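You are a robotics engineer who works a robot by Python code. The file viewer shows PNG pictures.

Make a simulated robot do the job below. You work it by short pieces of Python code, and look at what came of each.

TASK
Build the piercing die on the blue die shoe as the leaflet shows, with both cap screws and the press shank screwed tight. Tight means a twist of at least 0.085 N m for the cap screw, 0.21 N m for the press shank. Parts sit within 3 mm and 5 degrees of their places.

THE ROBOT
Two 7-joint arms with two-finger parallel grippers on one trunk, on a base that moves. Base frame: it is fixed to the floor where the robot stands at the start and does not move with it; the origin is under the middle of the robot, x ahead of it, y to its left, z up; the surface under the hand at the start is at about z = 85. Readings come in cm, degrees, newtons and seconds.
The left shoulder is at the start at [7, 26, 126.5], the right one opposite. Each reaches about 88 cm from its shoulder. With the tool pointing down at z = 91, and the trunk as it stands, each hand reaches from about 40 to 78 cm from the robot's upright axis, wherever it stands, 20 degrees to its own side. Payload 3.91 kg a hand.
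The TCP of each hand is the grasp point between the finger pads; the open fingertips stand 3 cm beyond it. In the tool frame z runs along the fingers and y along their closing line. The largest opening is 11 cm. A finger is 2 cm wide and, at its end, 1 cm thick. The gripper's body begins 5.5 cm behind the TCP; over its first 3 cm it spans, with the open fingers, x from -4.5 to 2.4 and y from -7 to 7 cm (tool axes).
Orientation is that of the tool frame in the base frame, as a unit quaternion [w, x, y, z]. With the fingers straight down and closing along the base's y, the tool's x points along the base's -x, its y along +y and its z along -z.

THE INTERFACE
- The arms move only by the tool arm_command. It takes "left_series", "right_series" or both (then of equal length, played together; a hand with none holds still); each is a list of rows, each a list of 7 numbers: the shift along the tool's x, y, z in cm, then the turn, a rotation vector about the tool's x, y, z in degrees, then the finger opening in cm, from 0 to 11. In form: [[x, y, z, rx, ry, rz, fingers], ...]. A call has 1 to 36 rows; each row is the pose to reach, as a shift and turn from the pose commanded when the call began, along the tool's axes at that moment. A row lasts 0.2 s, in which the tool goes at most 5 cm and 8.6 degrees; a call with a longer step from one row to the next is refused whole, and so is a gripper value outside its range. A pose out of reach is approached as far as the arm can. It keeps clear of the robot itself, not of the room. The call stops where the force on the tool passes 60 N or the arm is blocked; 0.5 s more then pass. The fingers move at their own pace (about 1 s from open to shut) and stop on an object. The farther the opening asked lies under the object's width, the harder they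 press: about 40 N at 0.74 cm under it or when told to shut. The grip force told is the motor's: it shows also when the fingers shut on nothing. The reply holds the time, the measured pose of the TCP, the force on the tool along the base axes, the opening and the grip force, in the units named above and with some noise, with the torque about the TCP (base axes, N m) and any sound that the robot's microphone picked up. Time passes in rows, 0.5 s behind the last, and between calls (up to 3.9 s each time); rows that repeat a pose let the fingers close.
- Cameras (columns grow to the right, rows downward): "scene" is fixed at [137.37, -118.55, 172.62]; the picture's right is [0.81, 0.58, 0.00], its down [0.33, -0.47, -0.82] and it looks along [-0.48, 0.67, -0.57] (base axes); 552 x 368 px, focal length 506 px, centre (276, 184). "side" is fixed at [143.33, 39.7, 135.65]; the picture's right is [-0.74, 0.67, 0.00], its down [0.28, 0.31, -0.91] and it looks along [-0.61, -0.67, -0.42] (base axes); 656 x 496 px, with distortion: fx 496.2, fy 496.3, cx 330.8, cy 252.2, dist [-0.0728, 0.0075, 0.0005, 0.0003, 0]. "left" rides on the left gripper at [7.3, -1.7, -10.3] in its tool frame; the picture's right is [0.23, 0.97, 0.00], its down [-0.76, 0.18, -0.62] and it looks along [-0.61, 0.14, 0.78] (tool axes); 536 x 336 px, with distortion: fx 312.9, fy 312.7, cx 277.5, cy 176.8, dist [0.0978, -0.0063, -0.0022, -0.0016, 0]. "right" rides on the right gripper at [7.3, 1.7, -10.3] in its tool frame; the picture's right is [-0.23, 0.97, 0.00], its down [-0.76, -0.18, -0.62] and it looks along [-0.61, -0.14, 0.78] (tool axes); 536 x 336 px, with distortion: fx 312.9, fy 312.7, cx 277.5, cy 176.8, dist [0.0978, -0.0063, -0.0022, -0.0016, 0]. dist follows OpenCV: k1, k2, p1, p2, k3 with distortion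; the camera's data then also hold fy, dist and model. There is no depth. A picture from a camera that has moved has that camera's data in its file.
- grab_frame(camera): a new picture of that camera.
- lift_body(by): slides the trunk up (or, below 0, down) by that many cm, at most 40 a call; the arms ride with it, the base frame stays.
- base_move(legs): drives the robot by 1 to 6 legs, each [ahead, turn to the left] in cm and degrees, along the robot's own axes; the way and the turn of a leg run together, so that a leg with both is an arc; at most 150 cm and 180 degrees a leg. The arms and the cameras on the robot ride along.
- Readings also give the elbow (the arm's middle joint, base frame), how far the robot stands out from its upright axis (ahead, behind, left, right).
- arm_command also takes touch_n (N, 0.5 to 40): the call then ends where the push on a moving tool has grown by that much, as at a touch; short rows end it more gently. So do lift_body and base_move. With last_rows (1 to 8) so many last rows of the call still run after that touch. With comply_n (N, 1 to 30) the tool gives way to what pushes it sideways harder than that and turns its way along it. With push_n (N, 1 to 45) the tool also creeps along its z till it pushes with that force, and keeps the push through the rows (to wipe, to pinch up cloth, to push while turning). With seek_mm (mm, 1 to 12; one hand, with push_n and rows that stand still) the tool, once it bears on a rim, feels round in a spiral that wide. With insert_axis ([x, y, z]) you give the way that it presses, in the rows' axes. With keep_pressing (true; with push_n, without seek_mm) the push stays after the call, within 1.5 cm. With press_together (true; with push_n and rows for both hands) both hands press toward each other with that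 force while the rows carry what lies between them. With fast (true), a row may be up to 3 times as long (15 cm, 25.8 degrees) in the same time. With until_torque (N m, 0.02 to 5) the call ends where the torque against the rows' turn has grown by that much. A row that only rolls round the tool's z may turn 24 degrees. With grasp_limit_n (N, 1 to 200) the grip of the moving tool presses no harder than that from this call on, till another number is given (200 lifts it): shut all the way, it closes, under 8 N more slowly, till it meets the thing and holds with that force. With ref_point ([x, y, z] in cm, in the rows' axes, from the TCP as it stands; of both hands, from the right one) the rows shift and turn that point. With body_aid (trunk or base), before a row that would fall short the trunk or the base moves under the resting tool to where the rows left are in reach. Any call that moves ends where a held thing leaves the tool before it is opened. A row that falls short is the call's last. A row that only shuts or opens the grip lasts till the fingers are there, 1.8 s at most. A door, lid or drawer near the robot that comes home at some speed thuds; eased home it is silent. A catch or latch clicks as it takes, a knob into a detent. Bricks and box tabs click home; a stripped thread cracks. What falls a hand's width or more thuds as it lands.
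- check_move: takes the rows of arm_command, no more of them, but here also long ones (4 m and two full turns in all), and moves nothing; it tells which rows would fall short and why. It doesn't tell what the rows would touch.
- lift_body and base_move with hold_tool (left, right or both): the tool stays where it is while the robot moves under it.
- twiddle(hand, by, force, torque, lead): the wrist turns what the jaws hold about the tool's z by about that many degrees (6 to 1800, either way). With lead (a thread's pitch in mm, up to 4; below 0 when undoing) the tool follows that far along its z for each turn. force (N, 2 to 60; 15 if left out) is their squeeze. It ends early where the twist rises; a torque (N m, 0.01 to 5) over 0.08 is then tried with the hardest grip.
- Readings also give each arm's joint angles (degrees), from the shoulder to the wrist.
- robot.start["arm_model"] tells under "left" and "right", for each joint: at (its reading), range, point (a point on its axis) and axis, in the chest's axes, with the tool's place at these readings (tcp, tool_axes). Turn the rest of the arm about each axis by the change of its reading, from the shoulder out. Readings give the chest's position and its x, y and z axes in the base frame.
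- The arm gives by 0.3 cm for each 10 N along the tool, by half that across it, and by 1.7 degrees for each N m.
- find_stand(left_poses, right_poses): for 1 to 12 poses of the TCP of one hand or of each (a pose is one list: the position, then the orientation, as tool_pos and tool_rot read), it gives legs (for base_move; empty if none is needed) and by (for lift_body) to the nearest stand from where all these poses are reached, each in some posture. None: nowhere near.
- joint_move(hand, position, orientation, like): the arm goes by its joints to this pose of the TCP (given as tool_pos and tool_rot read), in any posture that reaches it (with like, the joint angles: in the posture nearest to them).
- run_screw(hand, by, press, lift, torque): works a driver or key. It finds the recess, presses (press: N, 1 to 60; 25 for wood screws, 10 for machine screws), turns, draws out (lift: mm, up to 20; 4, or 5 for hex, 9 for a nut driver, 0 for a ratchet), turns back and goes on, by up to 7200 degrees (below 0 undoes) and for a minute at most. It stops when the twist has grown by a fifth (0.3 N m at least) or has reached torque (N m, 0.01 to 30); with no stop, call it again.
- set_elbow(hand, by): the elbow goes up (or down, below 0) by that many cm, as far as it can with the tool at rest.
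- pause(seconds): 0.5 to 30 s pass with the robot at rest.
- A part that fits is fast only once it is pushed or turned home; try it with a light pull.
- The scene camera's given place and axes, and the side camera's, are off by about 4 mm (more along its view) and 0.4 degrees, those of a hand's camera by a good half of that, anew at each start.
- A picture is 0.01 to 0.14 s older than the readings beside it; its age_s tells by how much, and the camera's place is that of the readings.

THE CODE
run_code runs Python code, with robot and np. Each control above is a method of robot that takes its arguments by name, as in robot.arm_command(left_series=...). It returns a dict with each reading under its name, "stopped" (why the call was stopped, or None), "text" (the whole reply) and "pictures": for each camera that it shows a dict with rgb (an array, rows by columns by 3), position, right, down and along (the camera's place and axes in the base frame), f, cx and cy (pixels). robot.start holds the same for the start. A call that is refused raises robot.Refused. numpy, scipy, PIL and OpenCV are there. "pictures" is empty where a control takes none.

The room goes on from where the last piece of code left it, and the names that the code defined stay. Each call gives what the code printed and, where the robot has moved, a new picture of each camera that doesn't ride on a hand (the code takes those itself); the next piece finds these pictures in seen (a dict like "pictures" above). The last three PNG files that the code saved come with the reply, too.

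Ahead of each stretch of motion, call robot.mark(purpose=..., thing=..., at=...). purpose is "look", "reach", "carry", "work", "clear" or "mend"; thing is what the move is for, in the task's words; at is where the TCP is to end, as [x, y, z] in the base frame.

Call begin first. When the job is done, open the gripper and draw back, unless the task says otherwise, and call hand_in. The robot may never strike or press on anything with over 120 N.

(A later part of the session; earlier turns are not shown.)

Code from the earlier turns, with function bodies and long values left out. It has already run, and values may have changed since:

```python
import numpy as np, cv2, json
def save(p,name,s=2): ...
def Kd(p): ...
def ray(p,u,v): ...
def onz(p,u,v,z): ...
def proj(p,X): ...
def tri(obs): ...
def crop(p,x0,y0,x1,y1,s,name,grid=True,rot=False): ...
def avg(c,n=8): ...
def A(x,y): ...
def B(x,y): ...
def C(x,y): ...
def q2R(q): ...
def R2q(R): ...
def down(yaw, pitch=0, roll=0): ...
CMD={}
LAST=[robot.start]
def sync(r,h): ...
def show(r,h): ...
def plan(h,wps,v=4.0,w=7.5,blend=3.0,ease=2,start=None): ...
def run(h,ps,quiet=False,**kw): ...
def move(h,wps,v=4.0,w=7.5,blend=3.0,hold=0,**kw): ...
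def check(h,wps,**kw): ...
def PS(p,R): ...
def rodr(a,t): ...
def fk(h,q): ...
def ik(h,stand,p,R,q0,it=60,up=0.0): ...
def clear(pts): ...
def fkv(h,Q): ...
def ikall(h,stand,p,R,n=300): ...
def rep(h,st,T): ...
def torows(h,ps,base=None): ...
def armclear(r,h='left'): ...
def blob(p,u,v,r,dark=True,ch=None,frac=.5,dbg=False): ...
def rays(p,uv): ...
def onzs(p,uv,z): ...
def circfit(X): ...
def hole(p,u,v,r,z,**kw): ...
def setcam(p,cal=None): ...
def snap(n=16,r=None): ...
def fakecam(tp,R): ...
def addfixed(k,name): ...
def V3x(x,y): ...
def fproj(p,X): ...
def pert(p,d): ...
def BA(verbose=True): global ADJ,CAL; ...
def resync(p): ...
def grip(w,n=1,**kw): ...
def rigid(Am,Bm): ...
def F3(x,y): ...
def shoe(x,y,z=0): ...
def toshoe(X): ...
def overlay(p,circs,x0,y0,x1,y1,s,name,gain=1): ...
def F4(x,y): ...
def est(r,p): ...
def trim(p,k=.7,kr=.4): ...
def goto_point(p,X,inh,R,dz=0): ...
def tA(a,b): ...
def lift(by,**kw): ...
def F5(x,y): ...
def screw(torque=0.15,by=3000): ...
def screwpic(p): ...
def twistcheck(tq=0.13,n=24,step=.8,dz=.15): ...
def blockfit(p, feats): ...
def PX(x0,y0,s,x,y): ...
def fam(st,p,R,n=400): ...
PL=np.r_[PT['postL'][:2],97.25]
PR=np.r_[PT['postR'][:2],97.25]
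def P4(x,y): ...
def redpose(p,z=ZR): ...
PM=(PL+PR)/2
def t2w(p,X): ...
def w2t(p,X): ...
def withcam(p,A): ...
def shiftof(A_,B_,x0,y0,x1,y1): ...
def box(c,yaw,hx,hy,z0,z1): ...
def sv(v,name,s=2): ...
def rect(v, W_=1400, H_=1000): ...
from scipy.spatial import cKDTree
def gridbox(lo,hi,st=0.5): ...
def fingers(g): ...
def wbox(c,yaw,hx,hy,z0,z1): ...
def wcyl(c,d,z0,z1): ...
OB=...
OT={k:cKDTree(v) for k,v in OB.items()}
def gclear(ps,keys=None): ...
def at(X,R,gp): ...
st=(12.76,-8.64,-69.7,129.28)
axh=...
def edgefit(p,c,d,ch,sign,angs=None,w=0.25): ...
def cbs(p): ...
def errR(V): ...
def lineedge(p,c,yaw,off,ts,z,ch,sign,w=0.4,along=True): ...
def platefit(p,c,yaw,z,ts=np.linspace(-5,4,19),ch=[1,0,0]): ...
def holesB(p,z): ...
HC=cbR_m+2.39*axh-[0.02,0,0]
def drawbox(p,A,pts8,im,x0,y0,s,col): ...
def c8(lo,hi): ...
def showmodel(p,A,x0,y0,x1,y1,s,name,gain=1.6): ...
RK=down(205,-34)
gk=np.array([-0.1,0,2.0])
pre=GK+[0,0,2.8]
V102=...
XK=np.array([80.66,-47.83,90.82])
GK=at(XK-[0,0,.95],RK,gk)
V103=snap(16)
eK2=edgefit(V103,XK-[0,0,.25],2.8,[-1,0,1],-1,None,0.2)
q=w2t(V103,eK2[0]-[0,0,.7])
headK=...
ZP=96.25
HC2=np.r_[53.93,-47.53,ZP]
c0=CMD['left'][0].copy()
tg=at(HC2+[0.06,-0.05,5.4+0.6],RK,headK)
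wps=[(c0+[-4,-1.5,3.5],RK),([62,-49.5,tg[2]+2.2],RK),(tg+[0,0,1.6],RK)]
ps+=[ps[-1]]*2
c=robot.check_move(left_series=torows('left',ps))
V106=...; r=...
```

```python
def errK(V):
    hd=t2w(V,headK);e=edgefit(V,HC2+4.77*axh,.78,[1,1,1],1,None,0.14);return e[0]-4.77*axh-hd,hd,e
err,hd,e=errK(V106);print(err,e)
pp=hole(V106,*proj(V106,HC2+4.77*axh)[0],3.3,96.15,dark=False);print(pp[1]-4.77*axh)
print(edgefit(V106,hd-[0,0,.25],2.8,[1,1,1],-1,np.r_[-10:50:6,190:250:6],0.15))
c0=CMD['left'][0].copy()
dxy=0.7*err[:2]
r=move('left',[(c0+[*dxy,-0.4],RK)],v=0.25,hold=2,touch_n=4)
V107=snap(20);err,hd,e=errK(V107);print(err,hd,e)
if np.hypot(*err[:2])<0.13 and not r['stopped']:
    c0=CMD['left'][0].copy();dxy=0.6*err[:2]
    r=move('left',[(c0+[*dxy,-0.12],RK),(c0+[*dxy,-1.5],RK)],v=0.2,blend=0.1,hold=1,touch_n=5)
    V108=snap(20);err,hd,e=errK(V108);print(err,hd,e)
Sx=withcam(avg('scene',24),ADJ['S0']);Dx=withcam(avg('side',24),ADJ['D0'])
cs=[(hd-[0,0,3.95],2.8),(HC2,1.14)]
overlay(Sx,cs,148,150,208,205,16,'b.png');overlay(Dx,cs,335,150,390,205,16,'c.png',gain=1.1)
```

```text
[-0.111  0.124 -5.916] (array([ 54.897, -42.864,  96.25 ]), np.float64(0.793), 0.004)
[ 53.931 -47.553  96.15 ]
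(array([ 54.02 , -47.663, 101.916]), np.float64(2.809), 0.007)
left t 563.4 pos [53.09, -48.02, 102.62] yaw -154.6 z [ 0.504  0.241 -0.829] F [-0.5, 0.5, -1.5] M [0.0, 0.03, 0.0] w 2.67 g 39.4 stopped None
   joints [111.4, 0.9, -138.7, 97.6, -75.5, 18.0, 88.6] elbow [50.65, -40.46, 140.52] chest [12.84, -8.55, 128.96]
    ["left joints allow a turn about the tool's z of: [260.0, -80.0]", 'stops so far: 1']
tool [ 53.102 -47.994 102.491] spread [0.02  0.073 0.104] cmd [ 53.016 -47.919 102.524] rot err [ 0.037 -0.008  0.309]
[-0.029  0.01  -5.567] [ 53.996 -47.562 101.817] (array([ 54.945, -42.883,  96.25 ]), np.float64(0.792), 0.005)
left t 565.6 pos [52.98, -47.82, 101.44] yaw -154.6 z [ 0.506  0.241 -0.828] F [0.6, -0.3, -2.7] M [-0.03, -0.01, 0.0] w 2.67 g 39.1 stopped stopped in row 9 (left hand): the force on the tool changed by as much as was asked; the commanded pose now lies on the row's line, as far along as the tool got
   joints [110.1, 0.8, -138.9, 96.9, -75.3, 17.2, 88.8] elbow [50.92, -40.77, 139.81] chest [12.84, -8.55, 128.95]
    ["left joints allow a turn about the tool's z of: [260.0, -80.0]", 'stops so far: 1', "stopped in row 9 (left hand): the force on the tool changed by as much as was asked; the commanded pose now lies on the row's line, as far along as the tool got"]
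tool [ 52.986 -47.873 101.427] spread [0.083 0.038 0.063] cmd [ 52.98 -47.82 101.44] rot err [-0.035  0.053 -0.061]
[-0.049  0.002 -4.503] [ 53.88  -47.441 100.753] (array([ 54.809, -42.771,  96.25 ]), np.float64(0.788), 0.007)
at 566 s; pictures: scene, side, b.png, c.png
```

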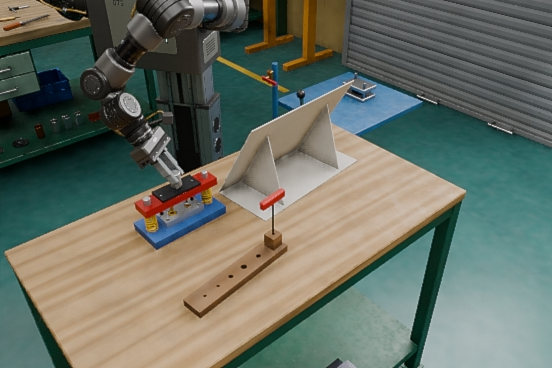

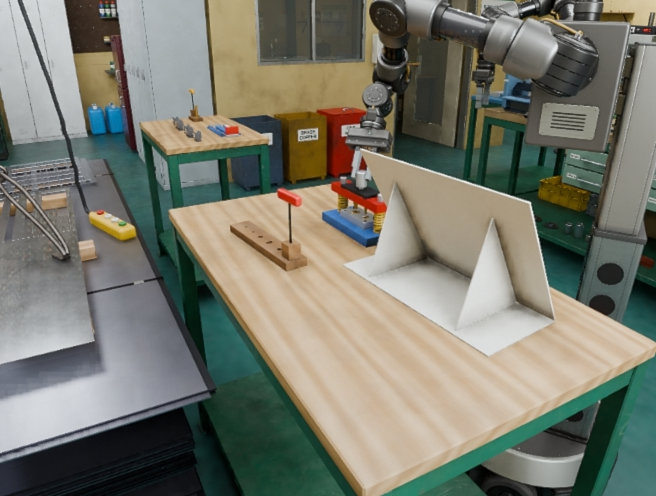

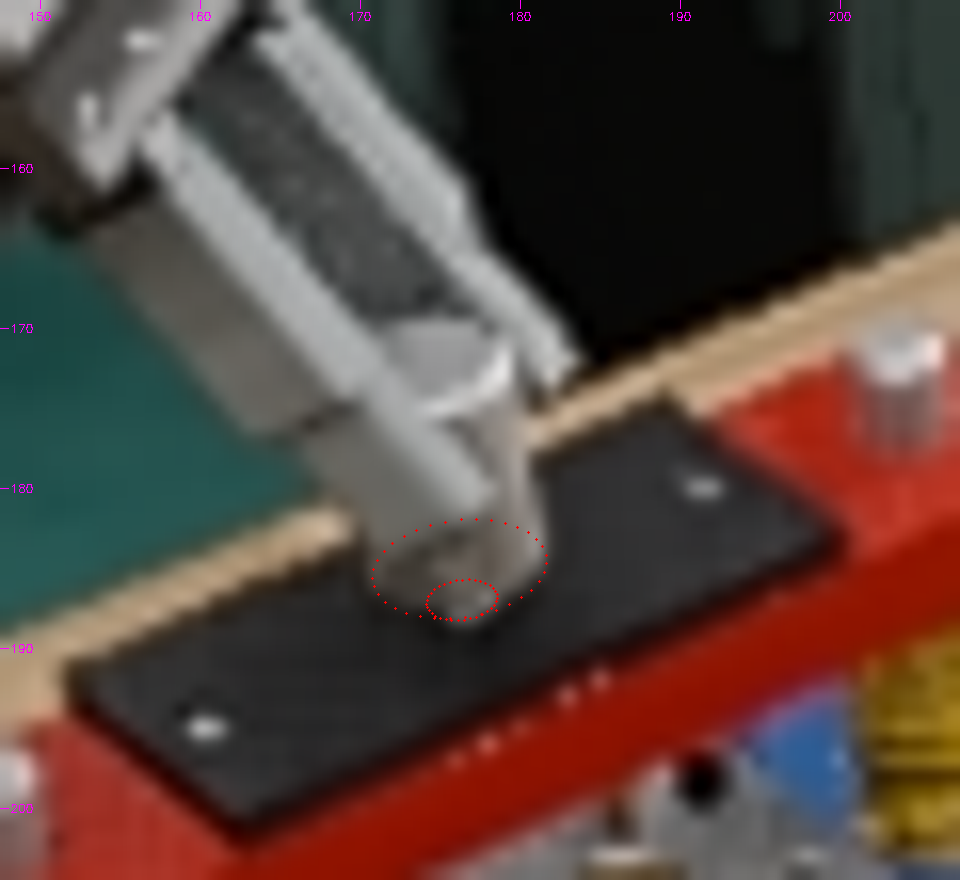

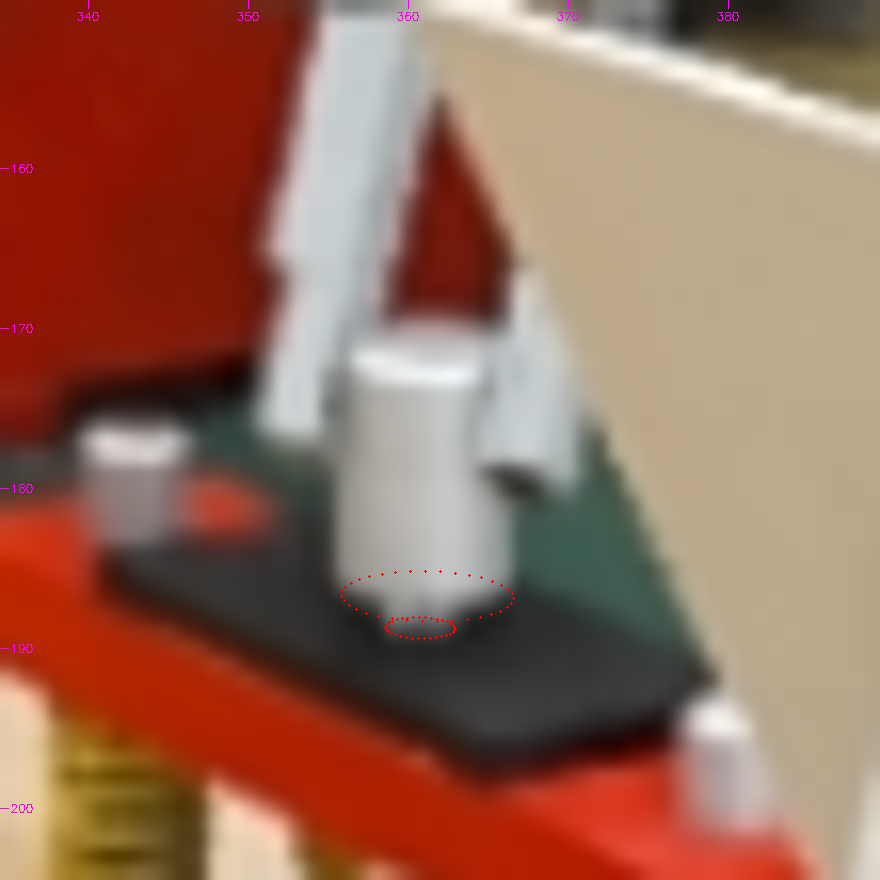

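```python
resync(V108)
robot.mark(purpose='reach',thing='press shank',at=[53.87,-47.47,101.2])
c0=CMD['left'][0].copy();R0_=CMD['left'][1]
r=run('left',[(c0+[0,0,-0.08],R0_,3.8)])
V109=snap(20)
e=edgefit(V109,HC2+4.77*axh+[-.05,.05,0],.78,[1,1,1],1,None,0.16);hcen=e[0]-4.77*axh
top=edgefit(V109,np.r_[hcen[:2],100.45],2.8,[1,1,1],-1,np.r_[-10:50:6,190:250:6],0.35);print(hcen,top)
overlay(V109,[(np.r_[hcen[:2],100.45],2.8)],180,60,380,220,5,'a.png')
Sx=withcam(avg('scene',24),ADJ['S0']);Dx=withcam(avg('side',24),ADJ['D0'])
cs=[(np.r_[HC2[:2],100.5],2.8),(HC2,1.14)]
overlay(Sx,cs,148,150,208,205,16,'b.png');overlay(Dx,cs,335,150,390,205,16,'c.png',gain=1.1)
```

```text
left t 566.4 pos [53.08, -47.92, 101.62] yaw -154.6 z [ 0.504  0.243 -0.829] F [0.8, 0.8, -0.5] M [0.0, 0.01, 0.02] w 3.8 g 0.0 stopped None
   joints [110.1, 0.9, -138.9, 96.9, -75.3, 17.1, 88.8] elbow [50.86, -40.62, 139.96] chest [12.83, -8.54, 128.96]
    ["left joints allow a turn about the tool's z of: [260.0, -80.0]", 'stops so far: 1']
tool [ 53.111 -47.9   101.488] spread [0.027 0.025 0.123] cmd [ 52.986 -47.873 101.347] rot err [-0.007  0.006 -0.009]
[ 53.871 -47.475  96.25 ] (array([ 53.932, -47.523, 100.45 ]), np.float64(2.848), 0.006)
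at 566 s; pictures: scene, side, a.png, b.png, c.png
```

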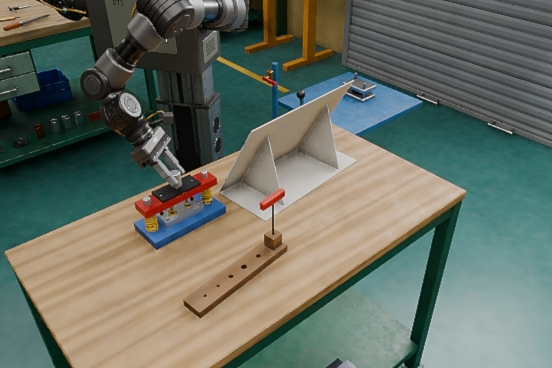

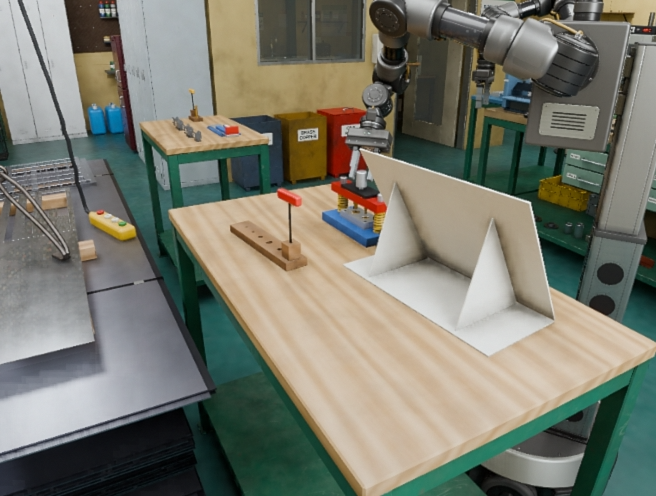

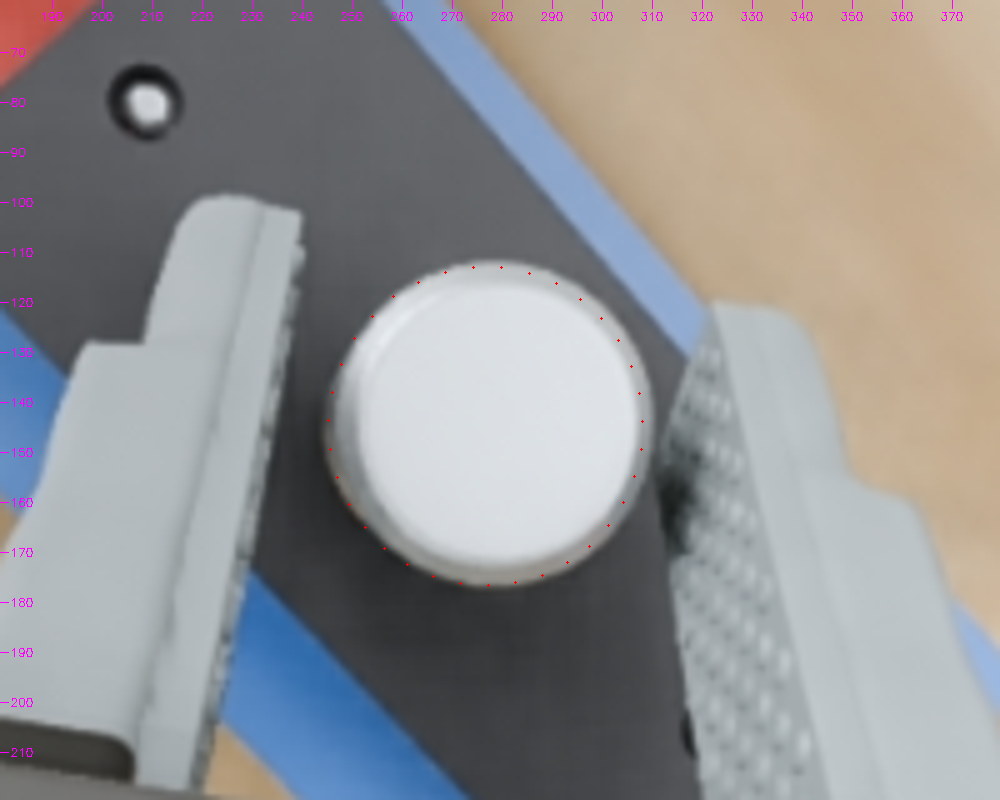

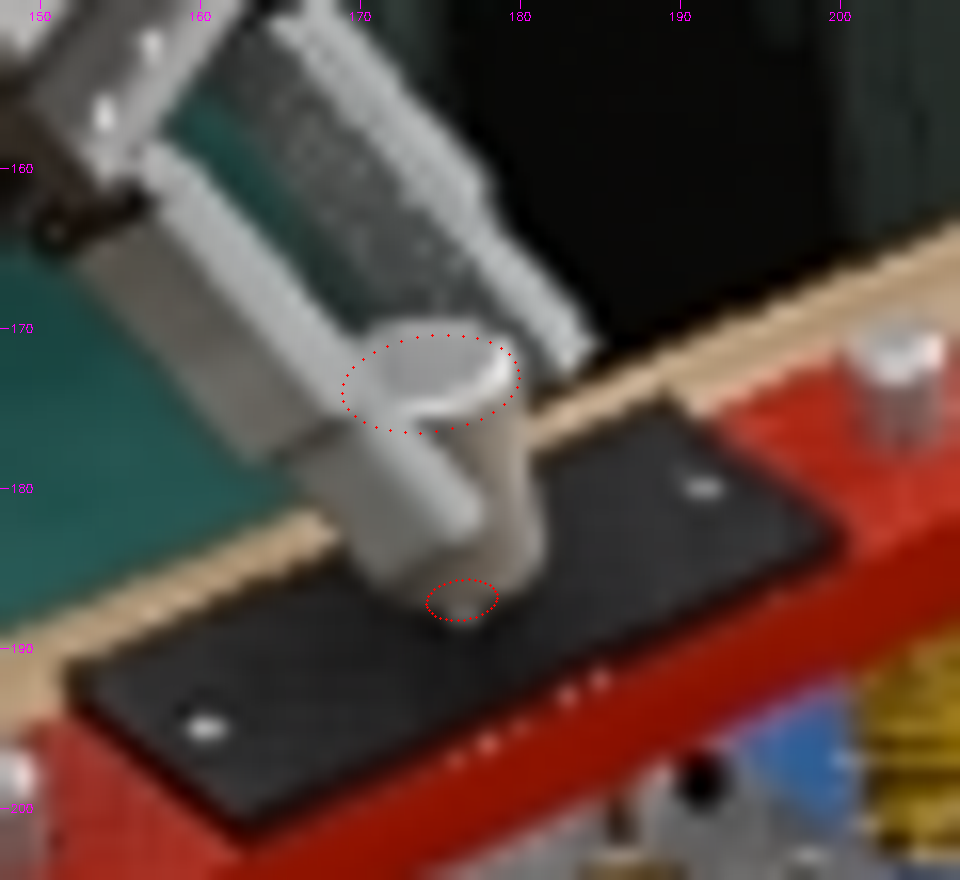

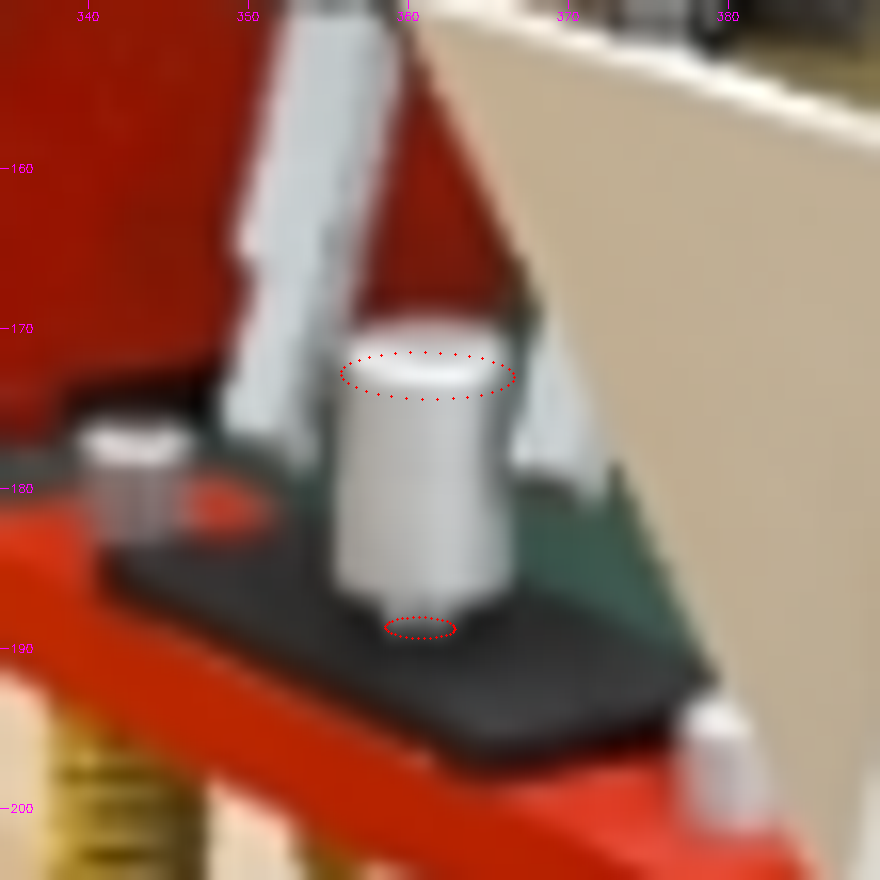

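```python
AX=np.array([53.91,-47.51])
c0=CMD['left'][0].copy()
g0=c0+CMD['left'][1].apply([0,0,2.0])
ps=[]
n=10
for i in range(1,n+1):
    u=i/n;s=0.5-0.5*np.cos(np.pi*u) ;s=0.5*s+0.5*u
    R=down(205.3,-34*(1-s));g=g0*(1-s)+np.r_[AX,99.45]*s
    ps.append((g-R.apply([0,0,2.0]),R,4.4 if u<0.75 else 3.9))
ps+=[ps[-1]]*2
gclear(ps,['leaf','posts','holder'])
c=robot.check_move(left_series=torows('left',ps));print(c['text'])
if 'every row' in c['text']:
    r=run('left',ps)
    V110=snap(20)
    e=edgefit(V110,np.r_[AX,ZP]+4.77*axh,.78,[1,1,1],1,None,0.2);hcen=e[0]-4.77*axh;print(e,hcen,w2t(V110,hcen))
    overlay(V110,[(np.r_[AX,100.8],2.3),(np.r_[AX,100.55],2.8),(np.r_[AX,97.0],2.8),(np.r_[AX,ZP]+4.77*axh,.78)],170,30,380,230,5,'a.png')
```

```text
{'leaf': (8.5, 9), 'posts': (4.9, 5), 'holder': (2.0, 5)}
every row is in reach
left t 568.9 pos [53.87, -47.49, 101.46] yaw -154.9 z [ 0.003 -0.005 -1.   ] F [0.2, 0.1, -0.8] M [-0.01, 0.02, 0.01] w 3.87 g 0.0 stopped None
   joints [110.2, 30.3, -125.9, 107.9, -60.8, 8.9, 79.2] elbow [66.92, -30.6, 139.09] chest [12.91, -8.64, 128.86]
    ["left joints allow a turn about the tool's z of: [250.0, -90.0]", 'stops so far: 1']
tool [ 53.981 -47.594 101.49 ] spread [0.08  0.081 0.034] cmd [ 53.91 -47.51 101.45] rot err [-0.255 -0.112 -0.226]
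(array([ 54.89 , -42.829,  96.25 ]), np.float64(0.722), 0.011) [ 53.913 -47.497  96.25 ] [-0.021 -0.142  5.24 ]
at 569 s; pictures: scene, side, a.png
```

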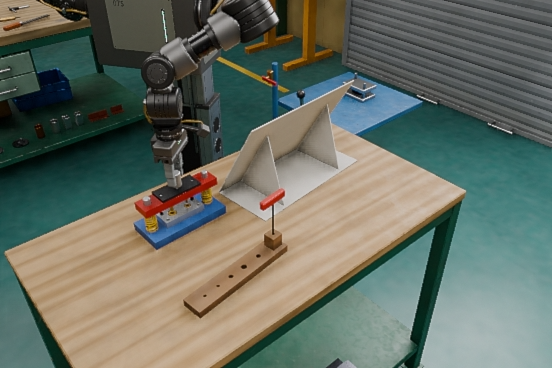

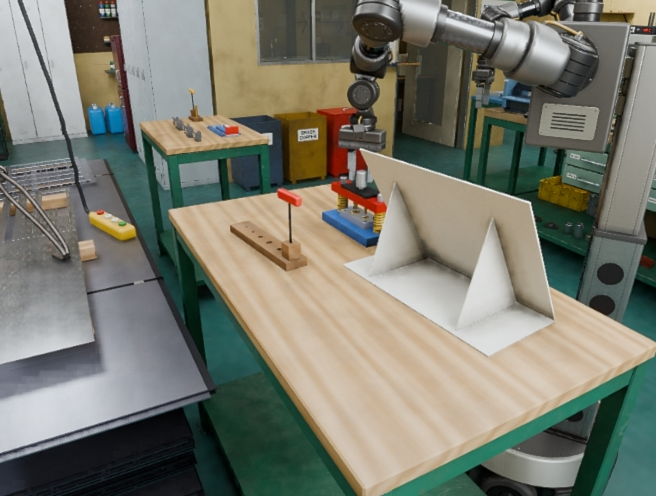

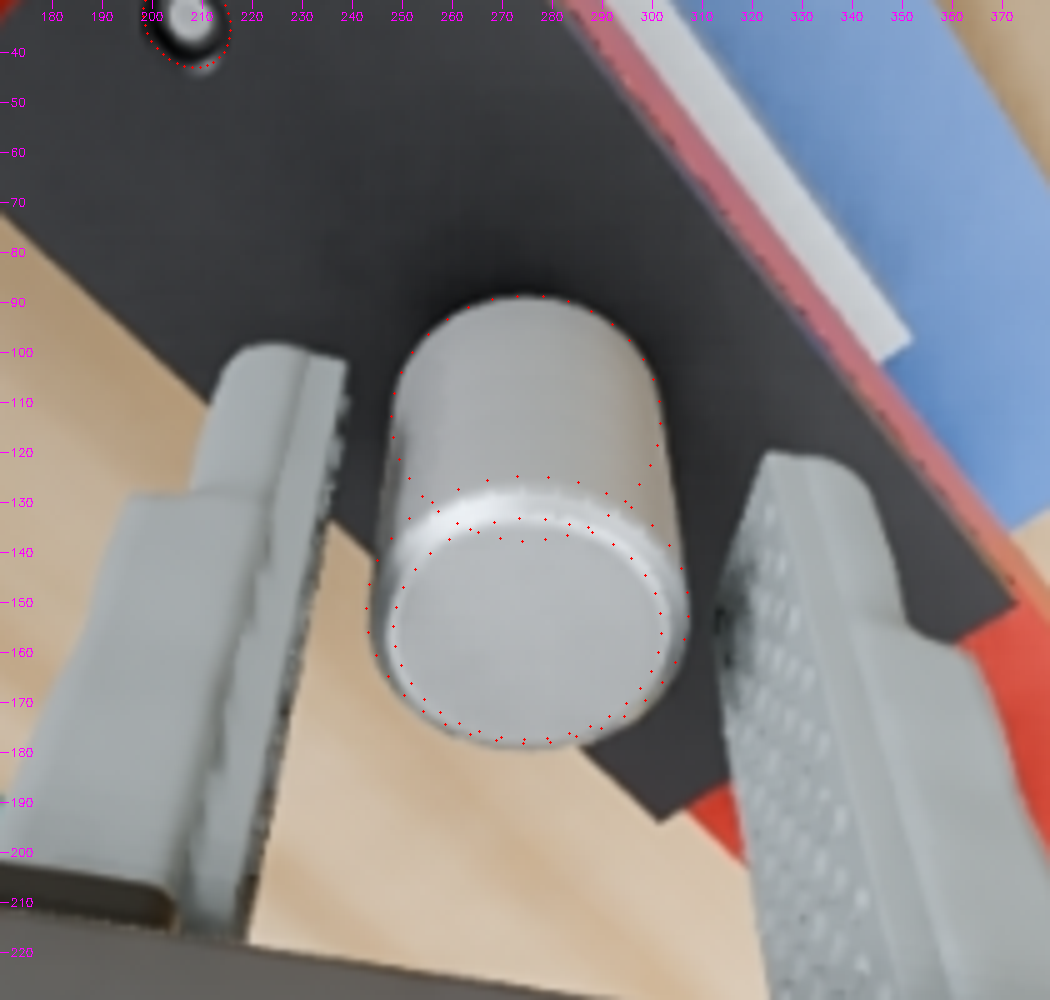

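```python
robot.mark(purpose='work',thing='press shank',at=[53.91,-47.51,100.7])
r=robot.twiddle(hand='left',by=540,force=15,torque=0.3,lead=1.5);LAST[0]=r
print(r['text']);sync(r,'left');CMD['left'][2]=r['left_width']
V111=snap(20)
overlay(V111,[(np.r_[AX,100.8],2.3),(np.r_[AX,97.0],2.8),(np.r_[AX,ZP]+4.77*axh,.78),(np.r_[AX,ZP]-4.77*axh,.78)],150,10,400,230,4,'a.png')
Sx=withcam(avg('scene',24),ADJ['S0']);Dx=withcam(avg('side',24),ADJ['D0'])
cs=[(np.r_[HC2[:2],100.5],2.8),(HC2,1.14)]
overlay(Sx,cs,148,150,208,205,16,'b.png');overlay(Dx,cs,335,150,390,205,16,'c.png',gain=1.1)
```

```text
clock: 599.5
left_tool_pos: [53.77, -47.62, 101.48]
left_tool_rot: [-0.001, -0.216, 0.976, 0.003]
left_force: [0.0, 0.8, 0.3]
left_mean force: [0.06, -0.07, 0.35]
left_moment: [0.03, 0.0, -0.01]
left_width: 4.21
left_grip_force: 0.1
left_joint angles: [99.8, 34.1, -108.6, 105.6, -75.3, 4.7, -104.6]
left_elbow: [68.5, -30.23, 133.98]
right_tool_pos: [-22.35, -61.24, 112.0]
right_tool_rot: [0.0, 0.573, 0.82, 0.001]
right_force: [-0.2, 1.0, 0.3]
right_mean force: [0.01, 0.11, -0.1]
right_moment: [-0.02, 0.02, 0.0]
right_width: 11.01
right_grip_force: 0.0
right_joint angles: [-17.8, 119.5, 8.8, 119.9, -66.1, 18.7, 131.0]
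right_elbow: [-36.86, -43.66, 146.31]
trunk travel left (down, up): [-79.9, 14.1]
robot x, y, heading: [12.78, -8.65, -69.7]
stands out: [56.7, 28.4, 52.1, 67.1]
chest position: [12.76, -8.6, 129.17]
chest axes: [[0.3468, -0.9379, -0.0001], [0.9379, 0.3468, 0.0003], [-0.0002, -0.0002, 1.0]]
stops so far: 1
fingers rolled: 540.0
strokes: 4
tool [ 53.844 -47.621 101.386] spread [0.08  0.012 0.105] cmd [ 53.77 -47.62 101.48] rot err [-0.007  0.028 -0.013]
at 600 s; pictures: scene, side, a.png, b.png, c.png
```

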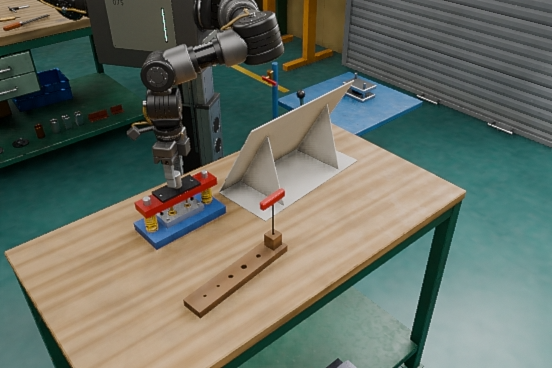

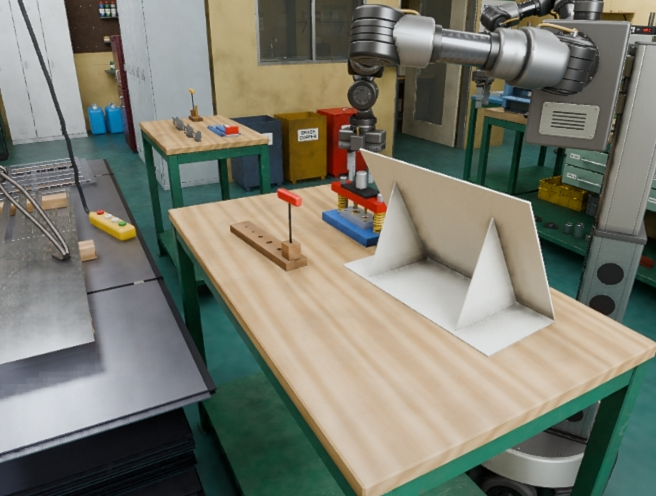

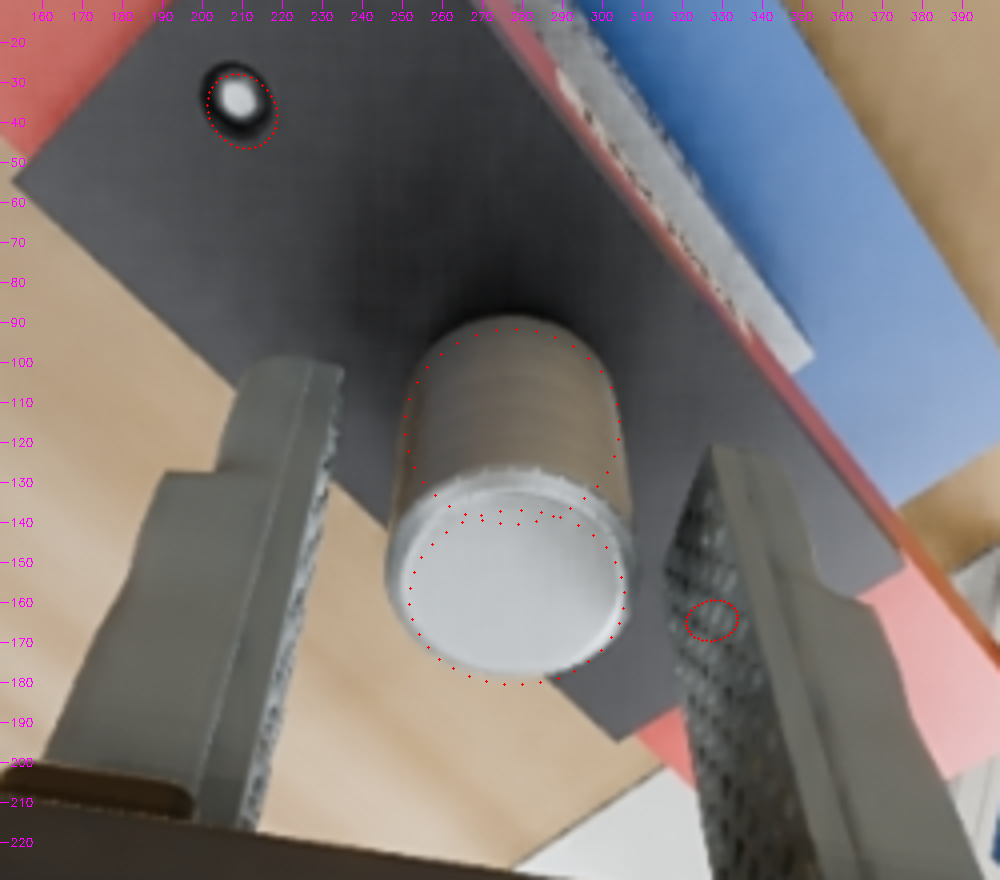

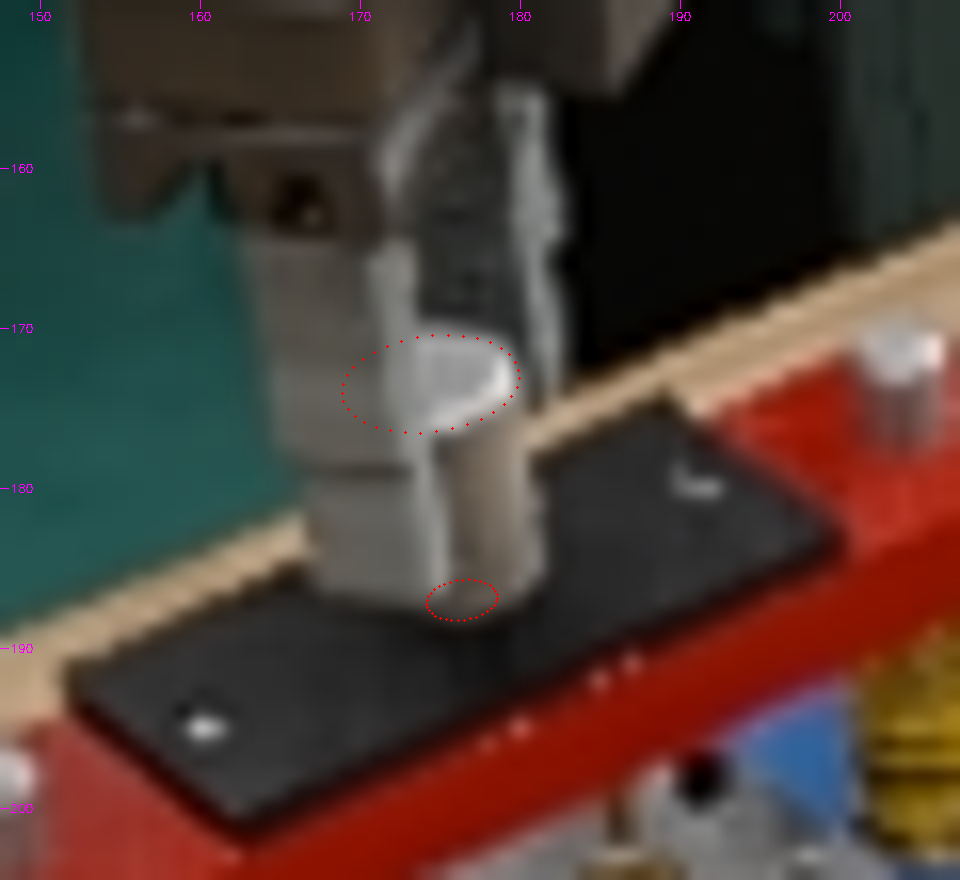

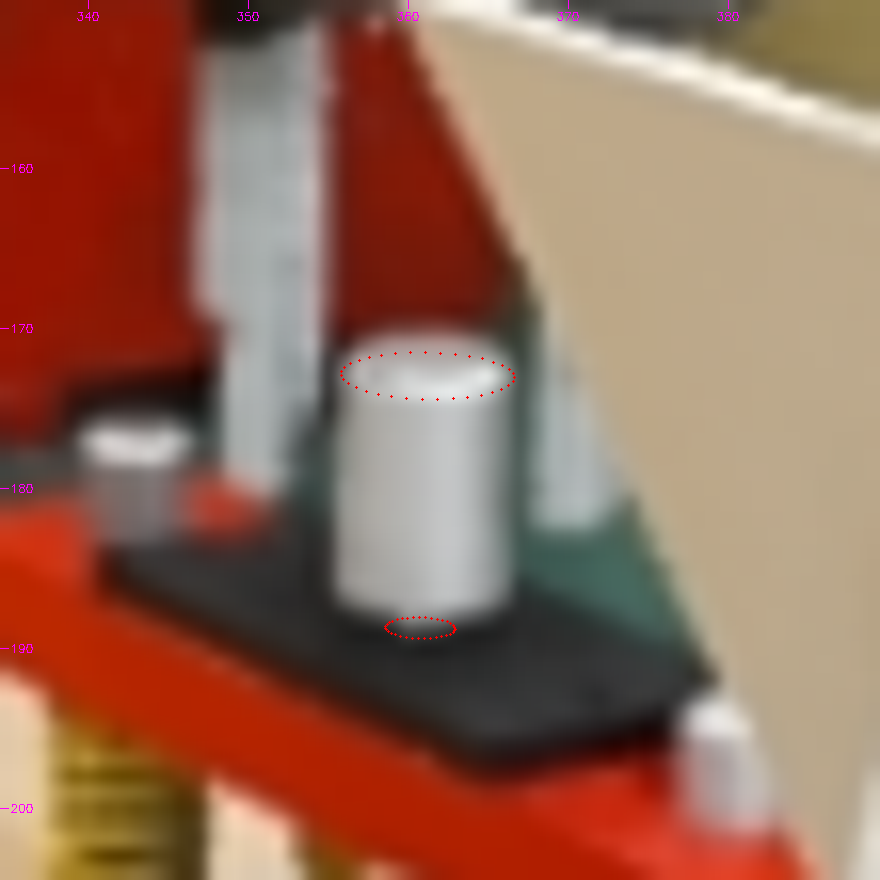

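```python
r=robot.twiddle(hand='left',by=1800,force=15,torque=0.3,lead=1.5);LAST[0]=r
print('\n'.join(l for l in r['text'].split('\n') if not l.startswith('right')));sync(r,'left');CMD['left'][2]=r['left_width']
V112=snap(20)
overlay(V112,[(np.r_[AX,100.05],2.3),(np.r_[AX,ZP],2.8),(np.r_[AX,ZP]+4.77*axh,.78),(np.r_[AX,ZP]-4.77*axh,.78)],150,10,400,230,4,'a.png')
Sx=withcam(avg('scene',24),ADJ['S0']);Dx=withcam(avg('side',24),ADJ['D0'])
cs=[(np.r_[HC2[:2],100.5],2.8),(HC2,2.8)]
overlay(Sx,cs,148,150,208,205,16,'b.png');overlay(Dx,cs,335,150,390,205,16,'c.png',gain=1.1)
```

```text
clock: 660.7
left_tool_pos: [53.83, -47.58, 101.04]
left_tool_rot: [-0.003, 0.222, 0.975, 0.002]
left_force: [1.2, 0.2, 0.5]
left_mean force: [0.27, 0.02, 0.12]
left_moment: [-0.02, 0.01, -0.01]
left_width: 4.21
left_grip_force: 0.1
left_joint angles: [92.8, 35.2, -98.8, 104.2, -82.4, 0.9, -157.2]
left_elbow: [69.17, -30.04, 130.63]
trunk travel left (down, up): [-80.1, 13.9]
robot x, y, heading: [12.78, -8.65, -69.7]
stands out: [56.5, 28.4, 52.3, 67.2]
chest position: [12.84, -8.58, 129.68]
chest axes: [[0.3468, -0.9379, -0.0001], [0.9379, 0.3468, 0.0003], [-0.0002, -0.0002, 1.0]]
stops so far: 1
fingers rolled: 950.0
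strokes: 6
tool [ 53.852 -47.568 101.007] spread [0.017 0.009 0.052] cmd [ 53.83 -47.58 101.04] rot err [-0.013  0.029 -0.038]
at 661 s; pictures: scene, side, a.png, b.png, c.png
```

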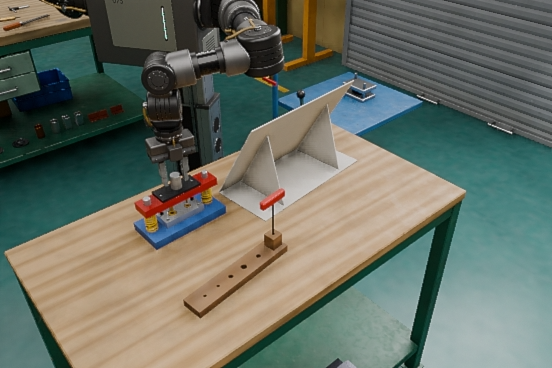

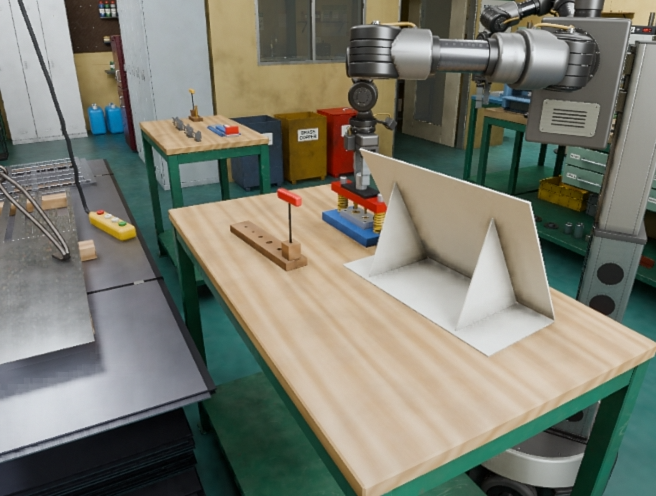

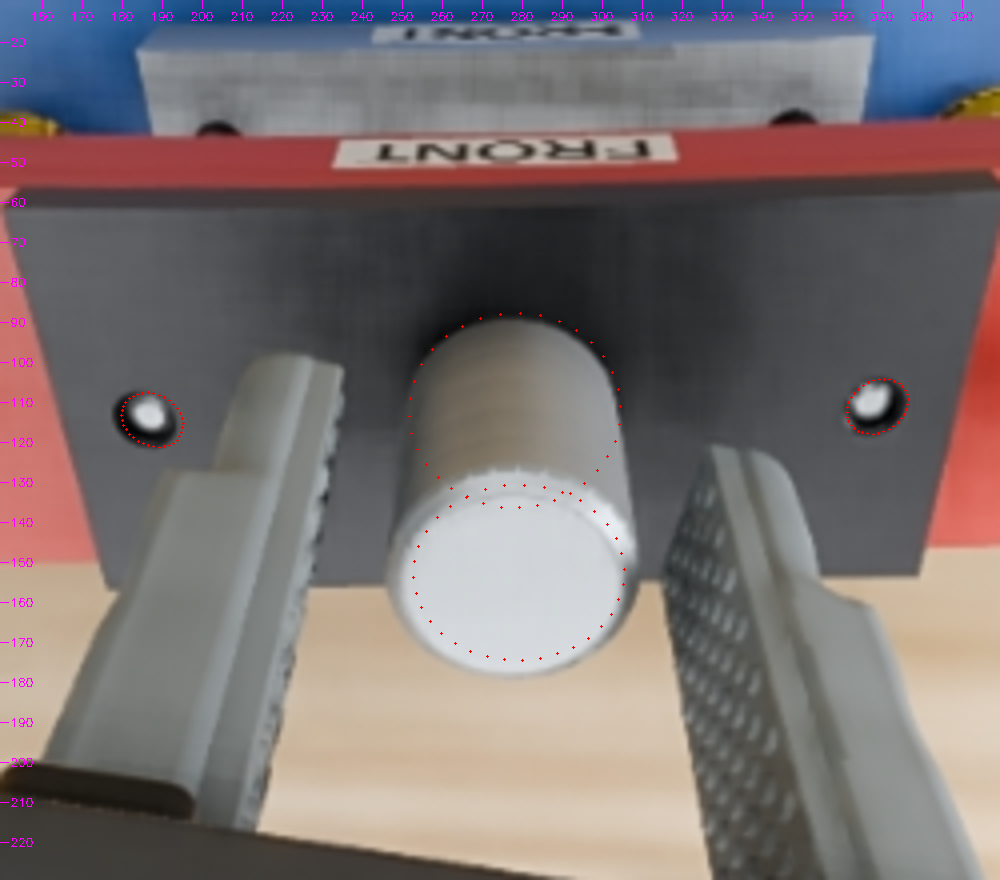

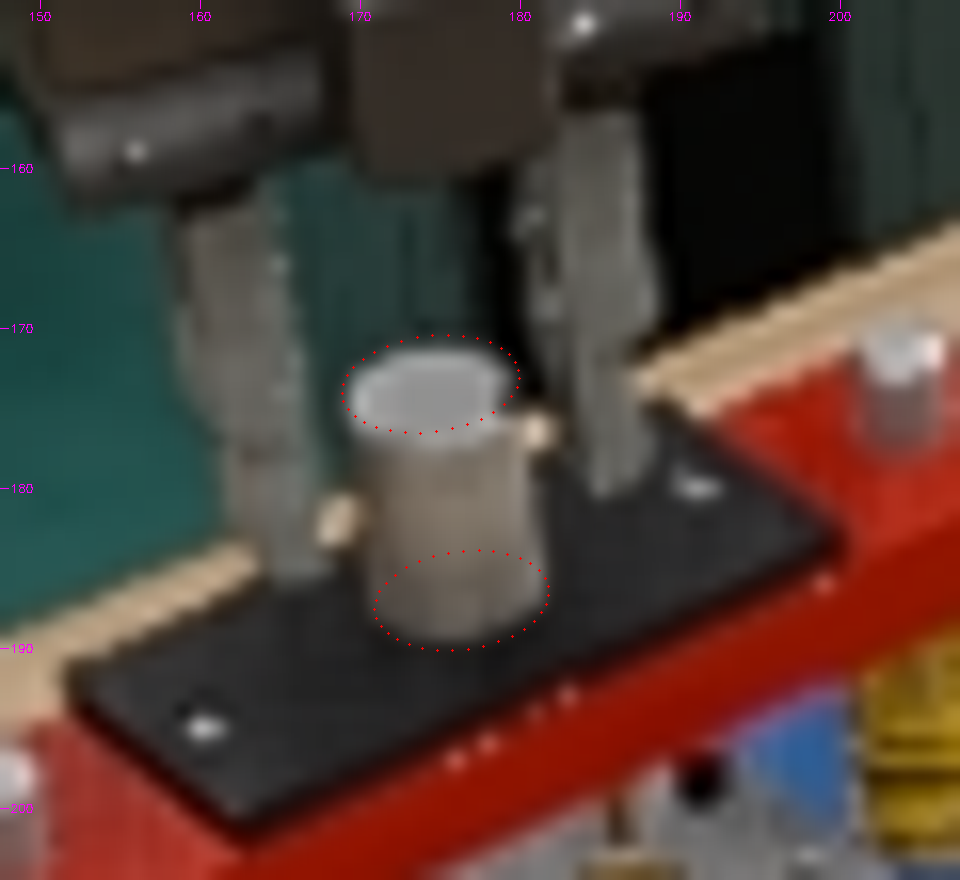

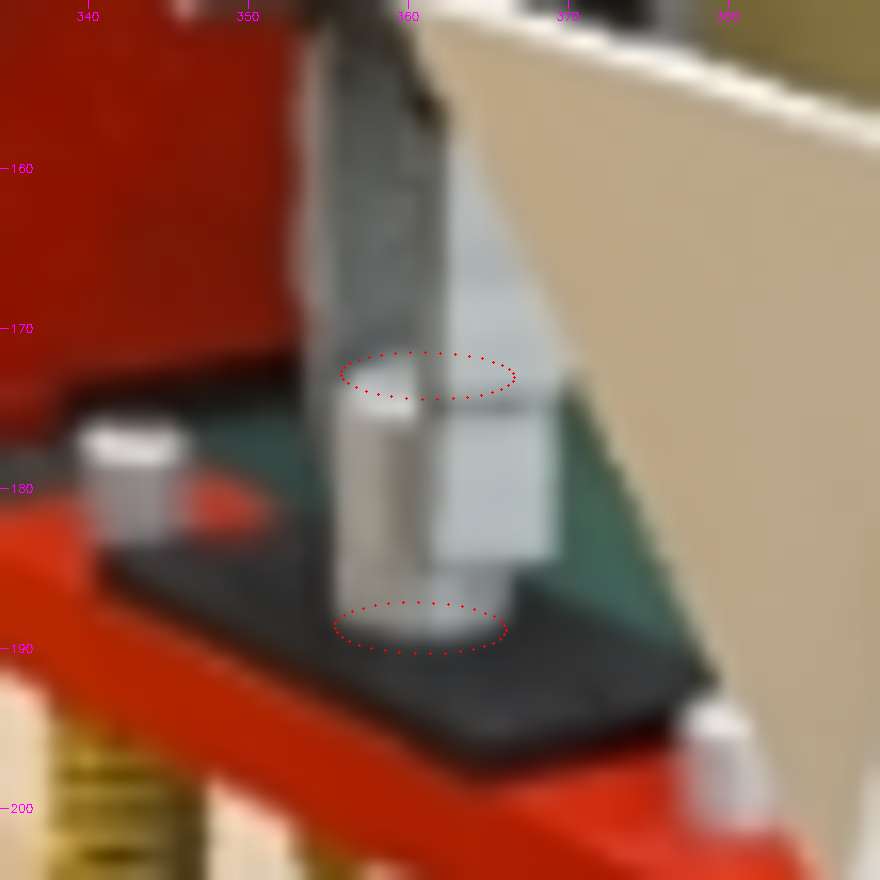

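```python
print(r['stopped'])
r=robot.twiddle(hand='left',by=900,force=15,torque=0.3,lead=1.5);LAST[0]=r
print(r['stopped']);print('\n'.join(l for l in r['text'].split('\n') if not l.startswith('right')));sync(r,'left');CMD['left'][2]=r['left_width']
V113=snap(20)
overlay(V113,[(np.r_[AX,100.05],2.3),(np.r_[AX,ZP],2.8),(np.r_[AX,ZP]+4.77*axh,.78),(np.r_[AX,ZP]-4.77*axh,.78)],150,10,400,230,4,'a.png')
Sx=withcam(avg('scene',24),ADJ['S0']);Dx=withcam(avg('side',24),ADJ['D0'])
cs=[(np.r_[HC2[:2],100.5],2.8),(HC2,2.8)]
overlay(Sx,cs,148,150,208,205,16,'b.png');overlay(Dx,cs,335,150,390,205,16,'c.png',gain=1.1)
```

```text
None
the twist at the wrist rose to the torque asked for
clock: 709.9
left_tool_pos: [53.72, -47.56, 101.01]
left_tool_rot: [-0.001, 0.989, 0.15, 0.002]
left_force: [-0.5, -0.4, 0.3]
left_mean force: [0.12, -0.04, 0.09]
left_moment: [-0.01, -0.03, -0.02]
left_width: 4.3
left_grip_force: 0.1
left_joint angles: [91.2, 35.0, -96.2, 104.0, -84.8, -0.4, 66.1]
left_elbow: [69.18, -30.36, 129.91]
trunk travel left (down, up): [-80.7, 13.3]
robot x, y, heading: [12.78, -8.65, -69.7]
stands out: [56.6, 28.4, 52.0, 67.1]
chest position: [12.86, -8.58, 129.68]
chest axes: [[0.3468, -0.9379, -0.0001], [0.9379, 0.3468, 0.0001], [-0.0001, -0.0002, 1.0]]
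stops so far: 1
fingers rolled: 315.0
strokes: 5
stopped: the twist at the wrist rose to the torque asked for
tool [ 53.829 -47.61  100.933] spread [0.077 0.044 0.106] cmd [ 53.72 -47.56 101.01] rot err [ 0.033 -0.064  0.15 ]
at 710 s; pictures: scene, side, a.png, b.png, c.png
```

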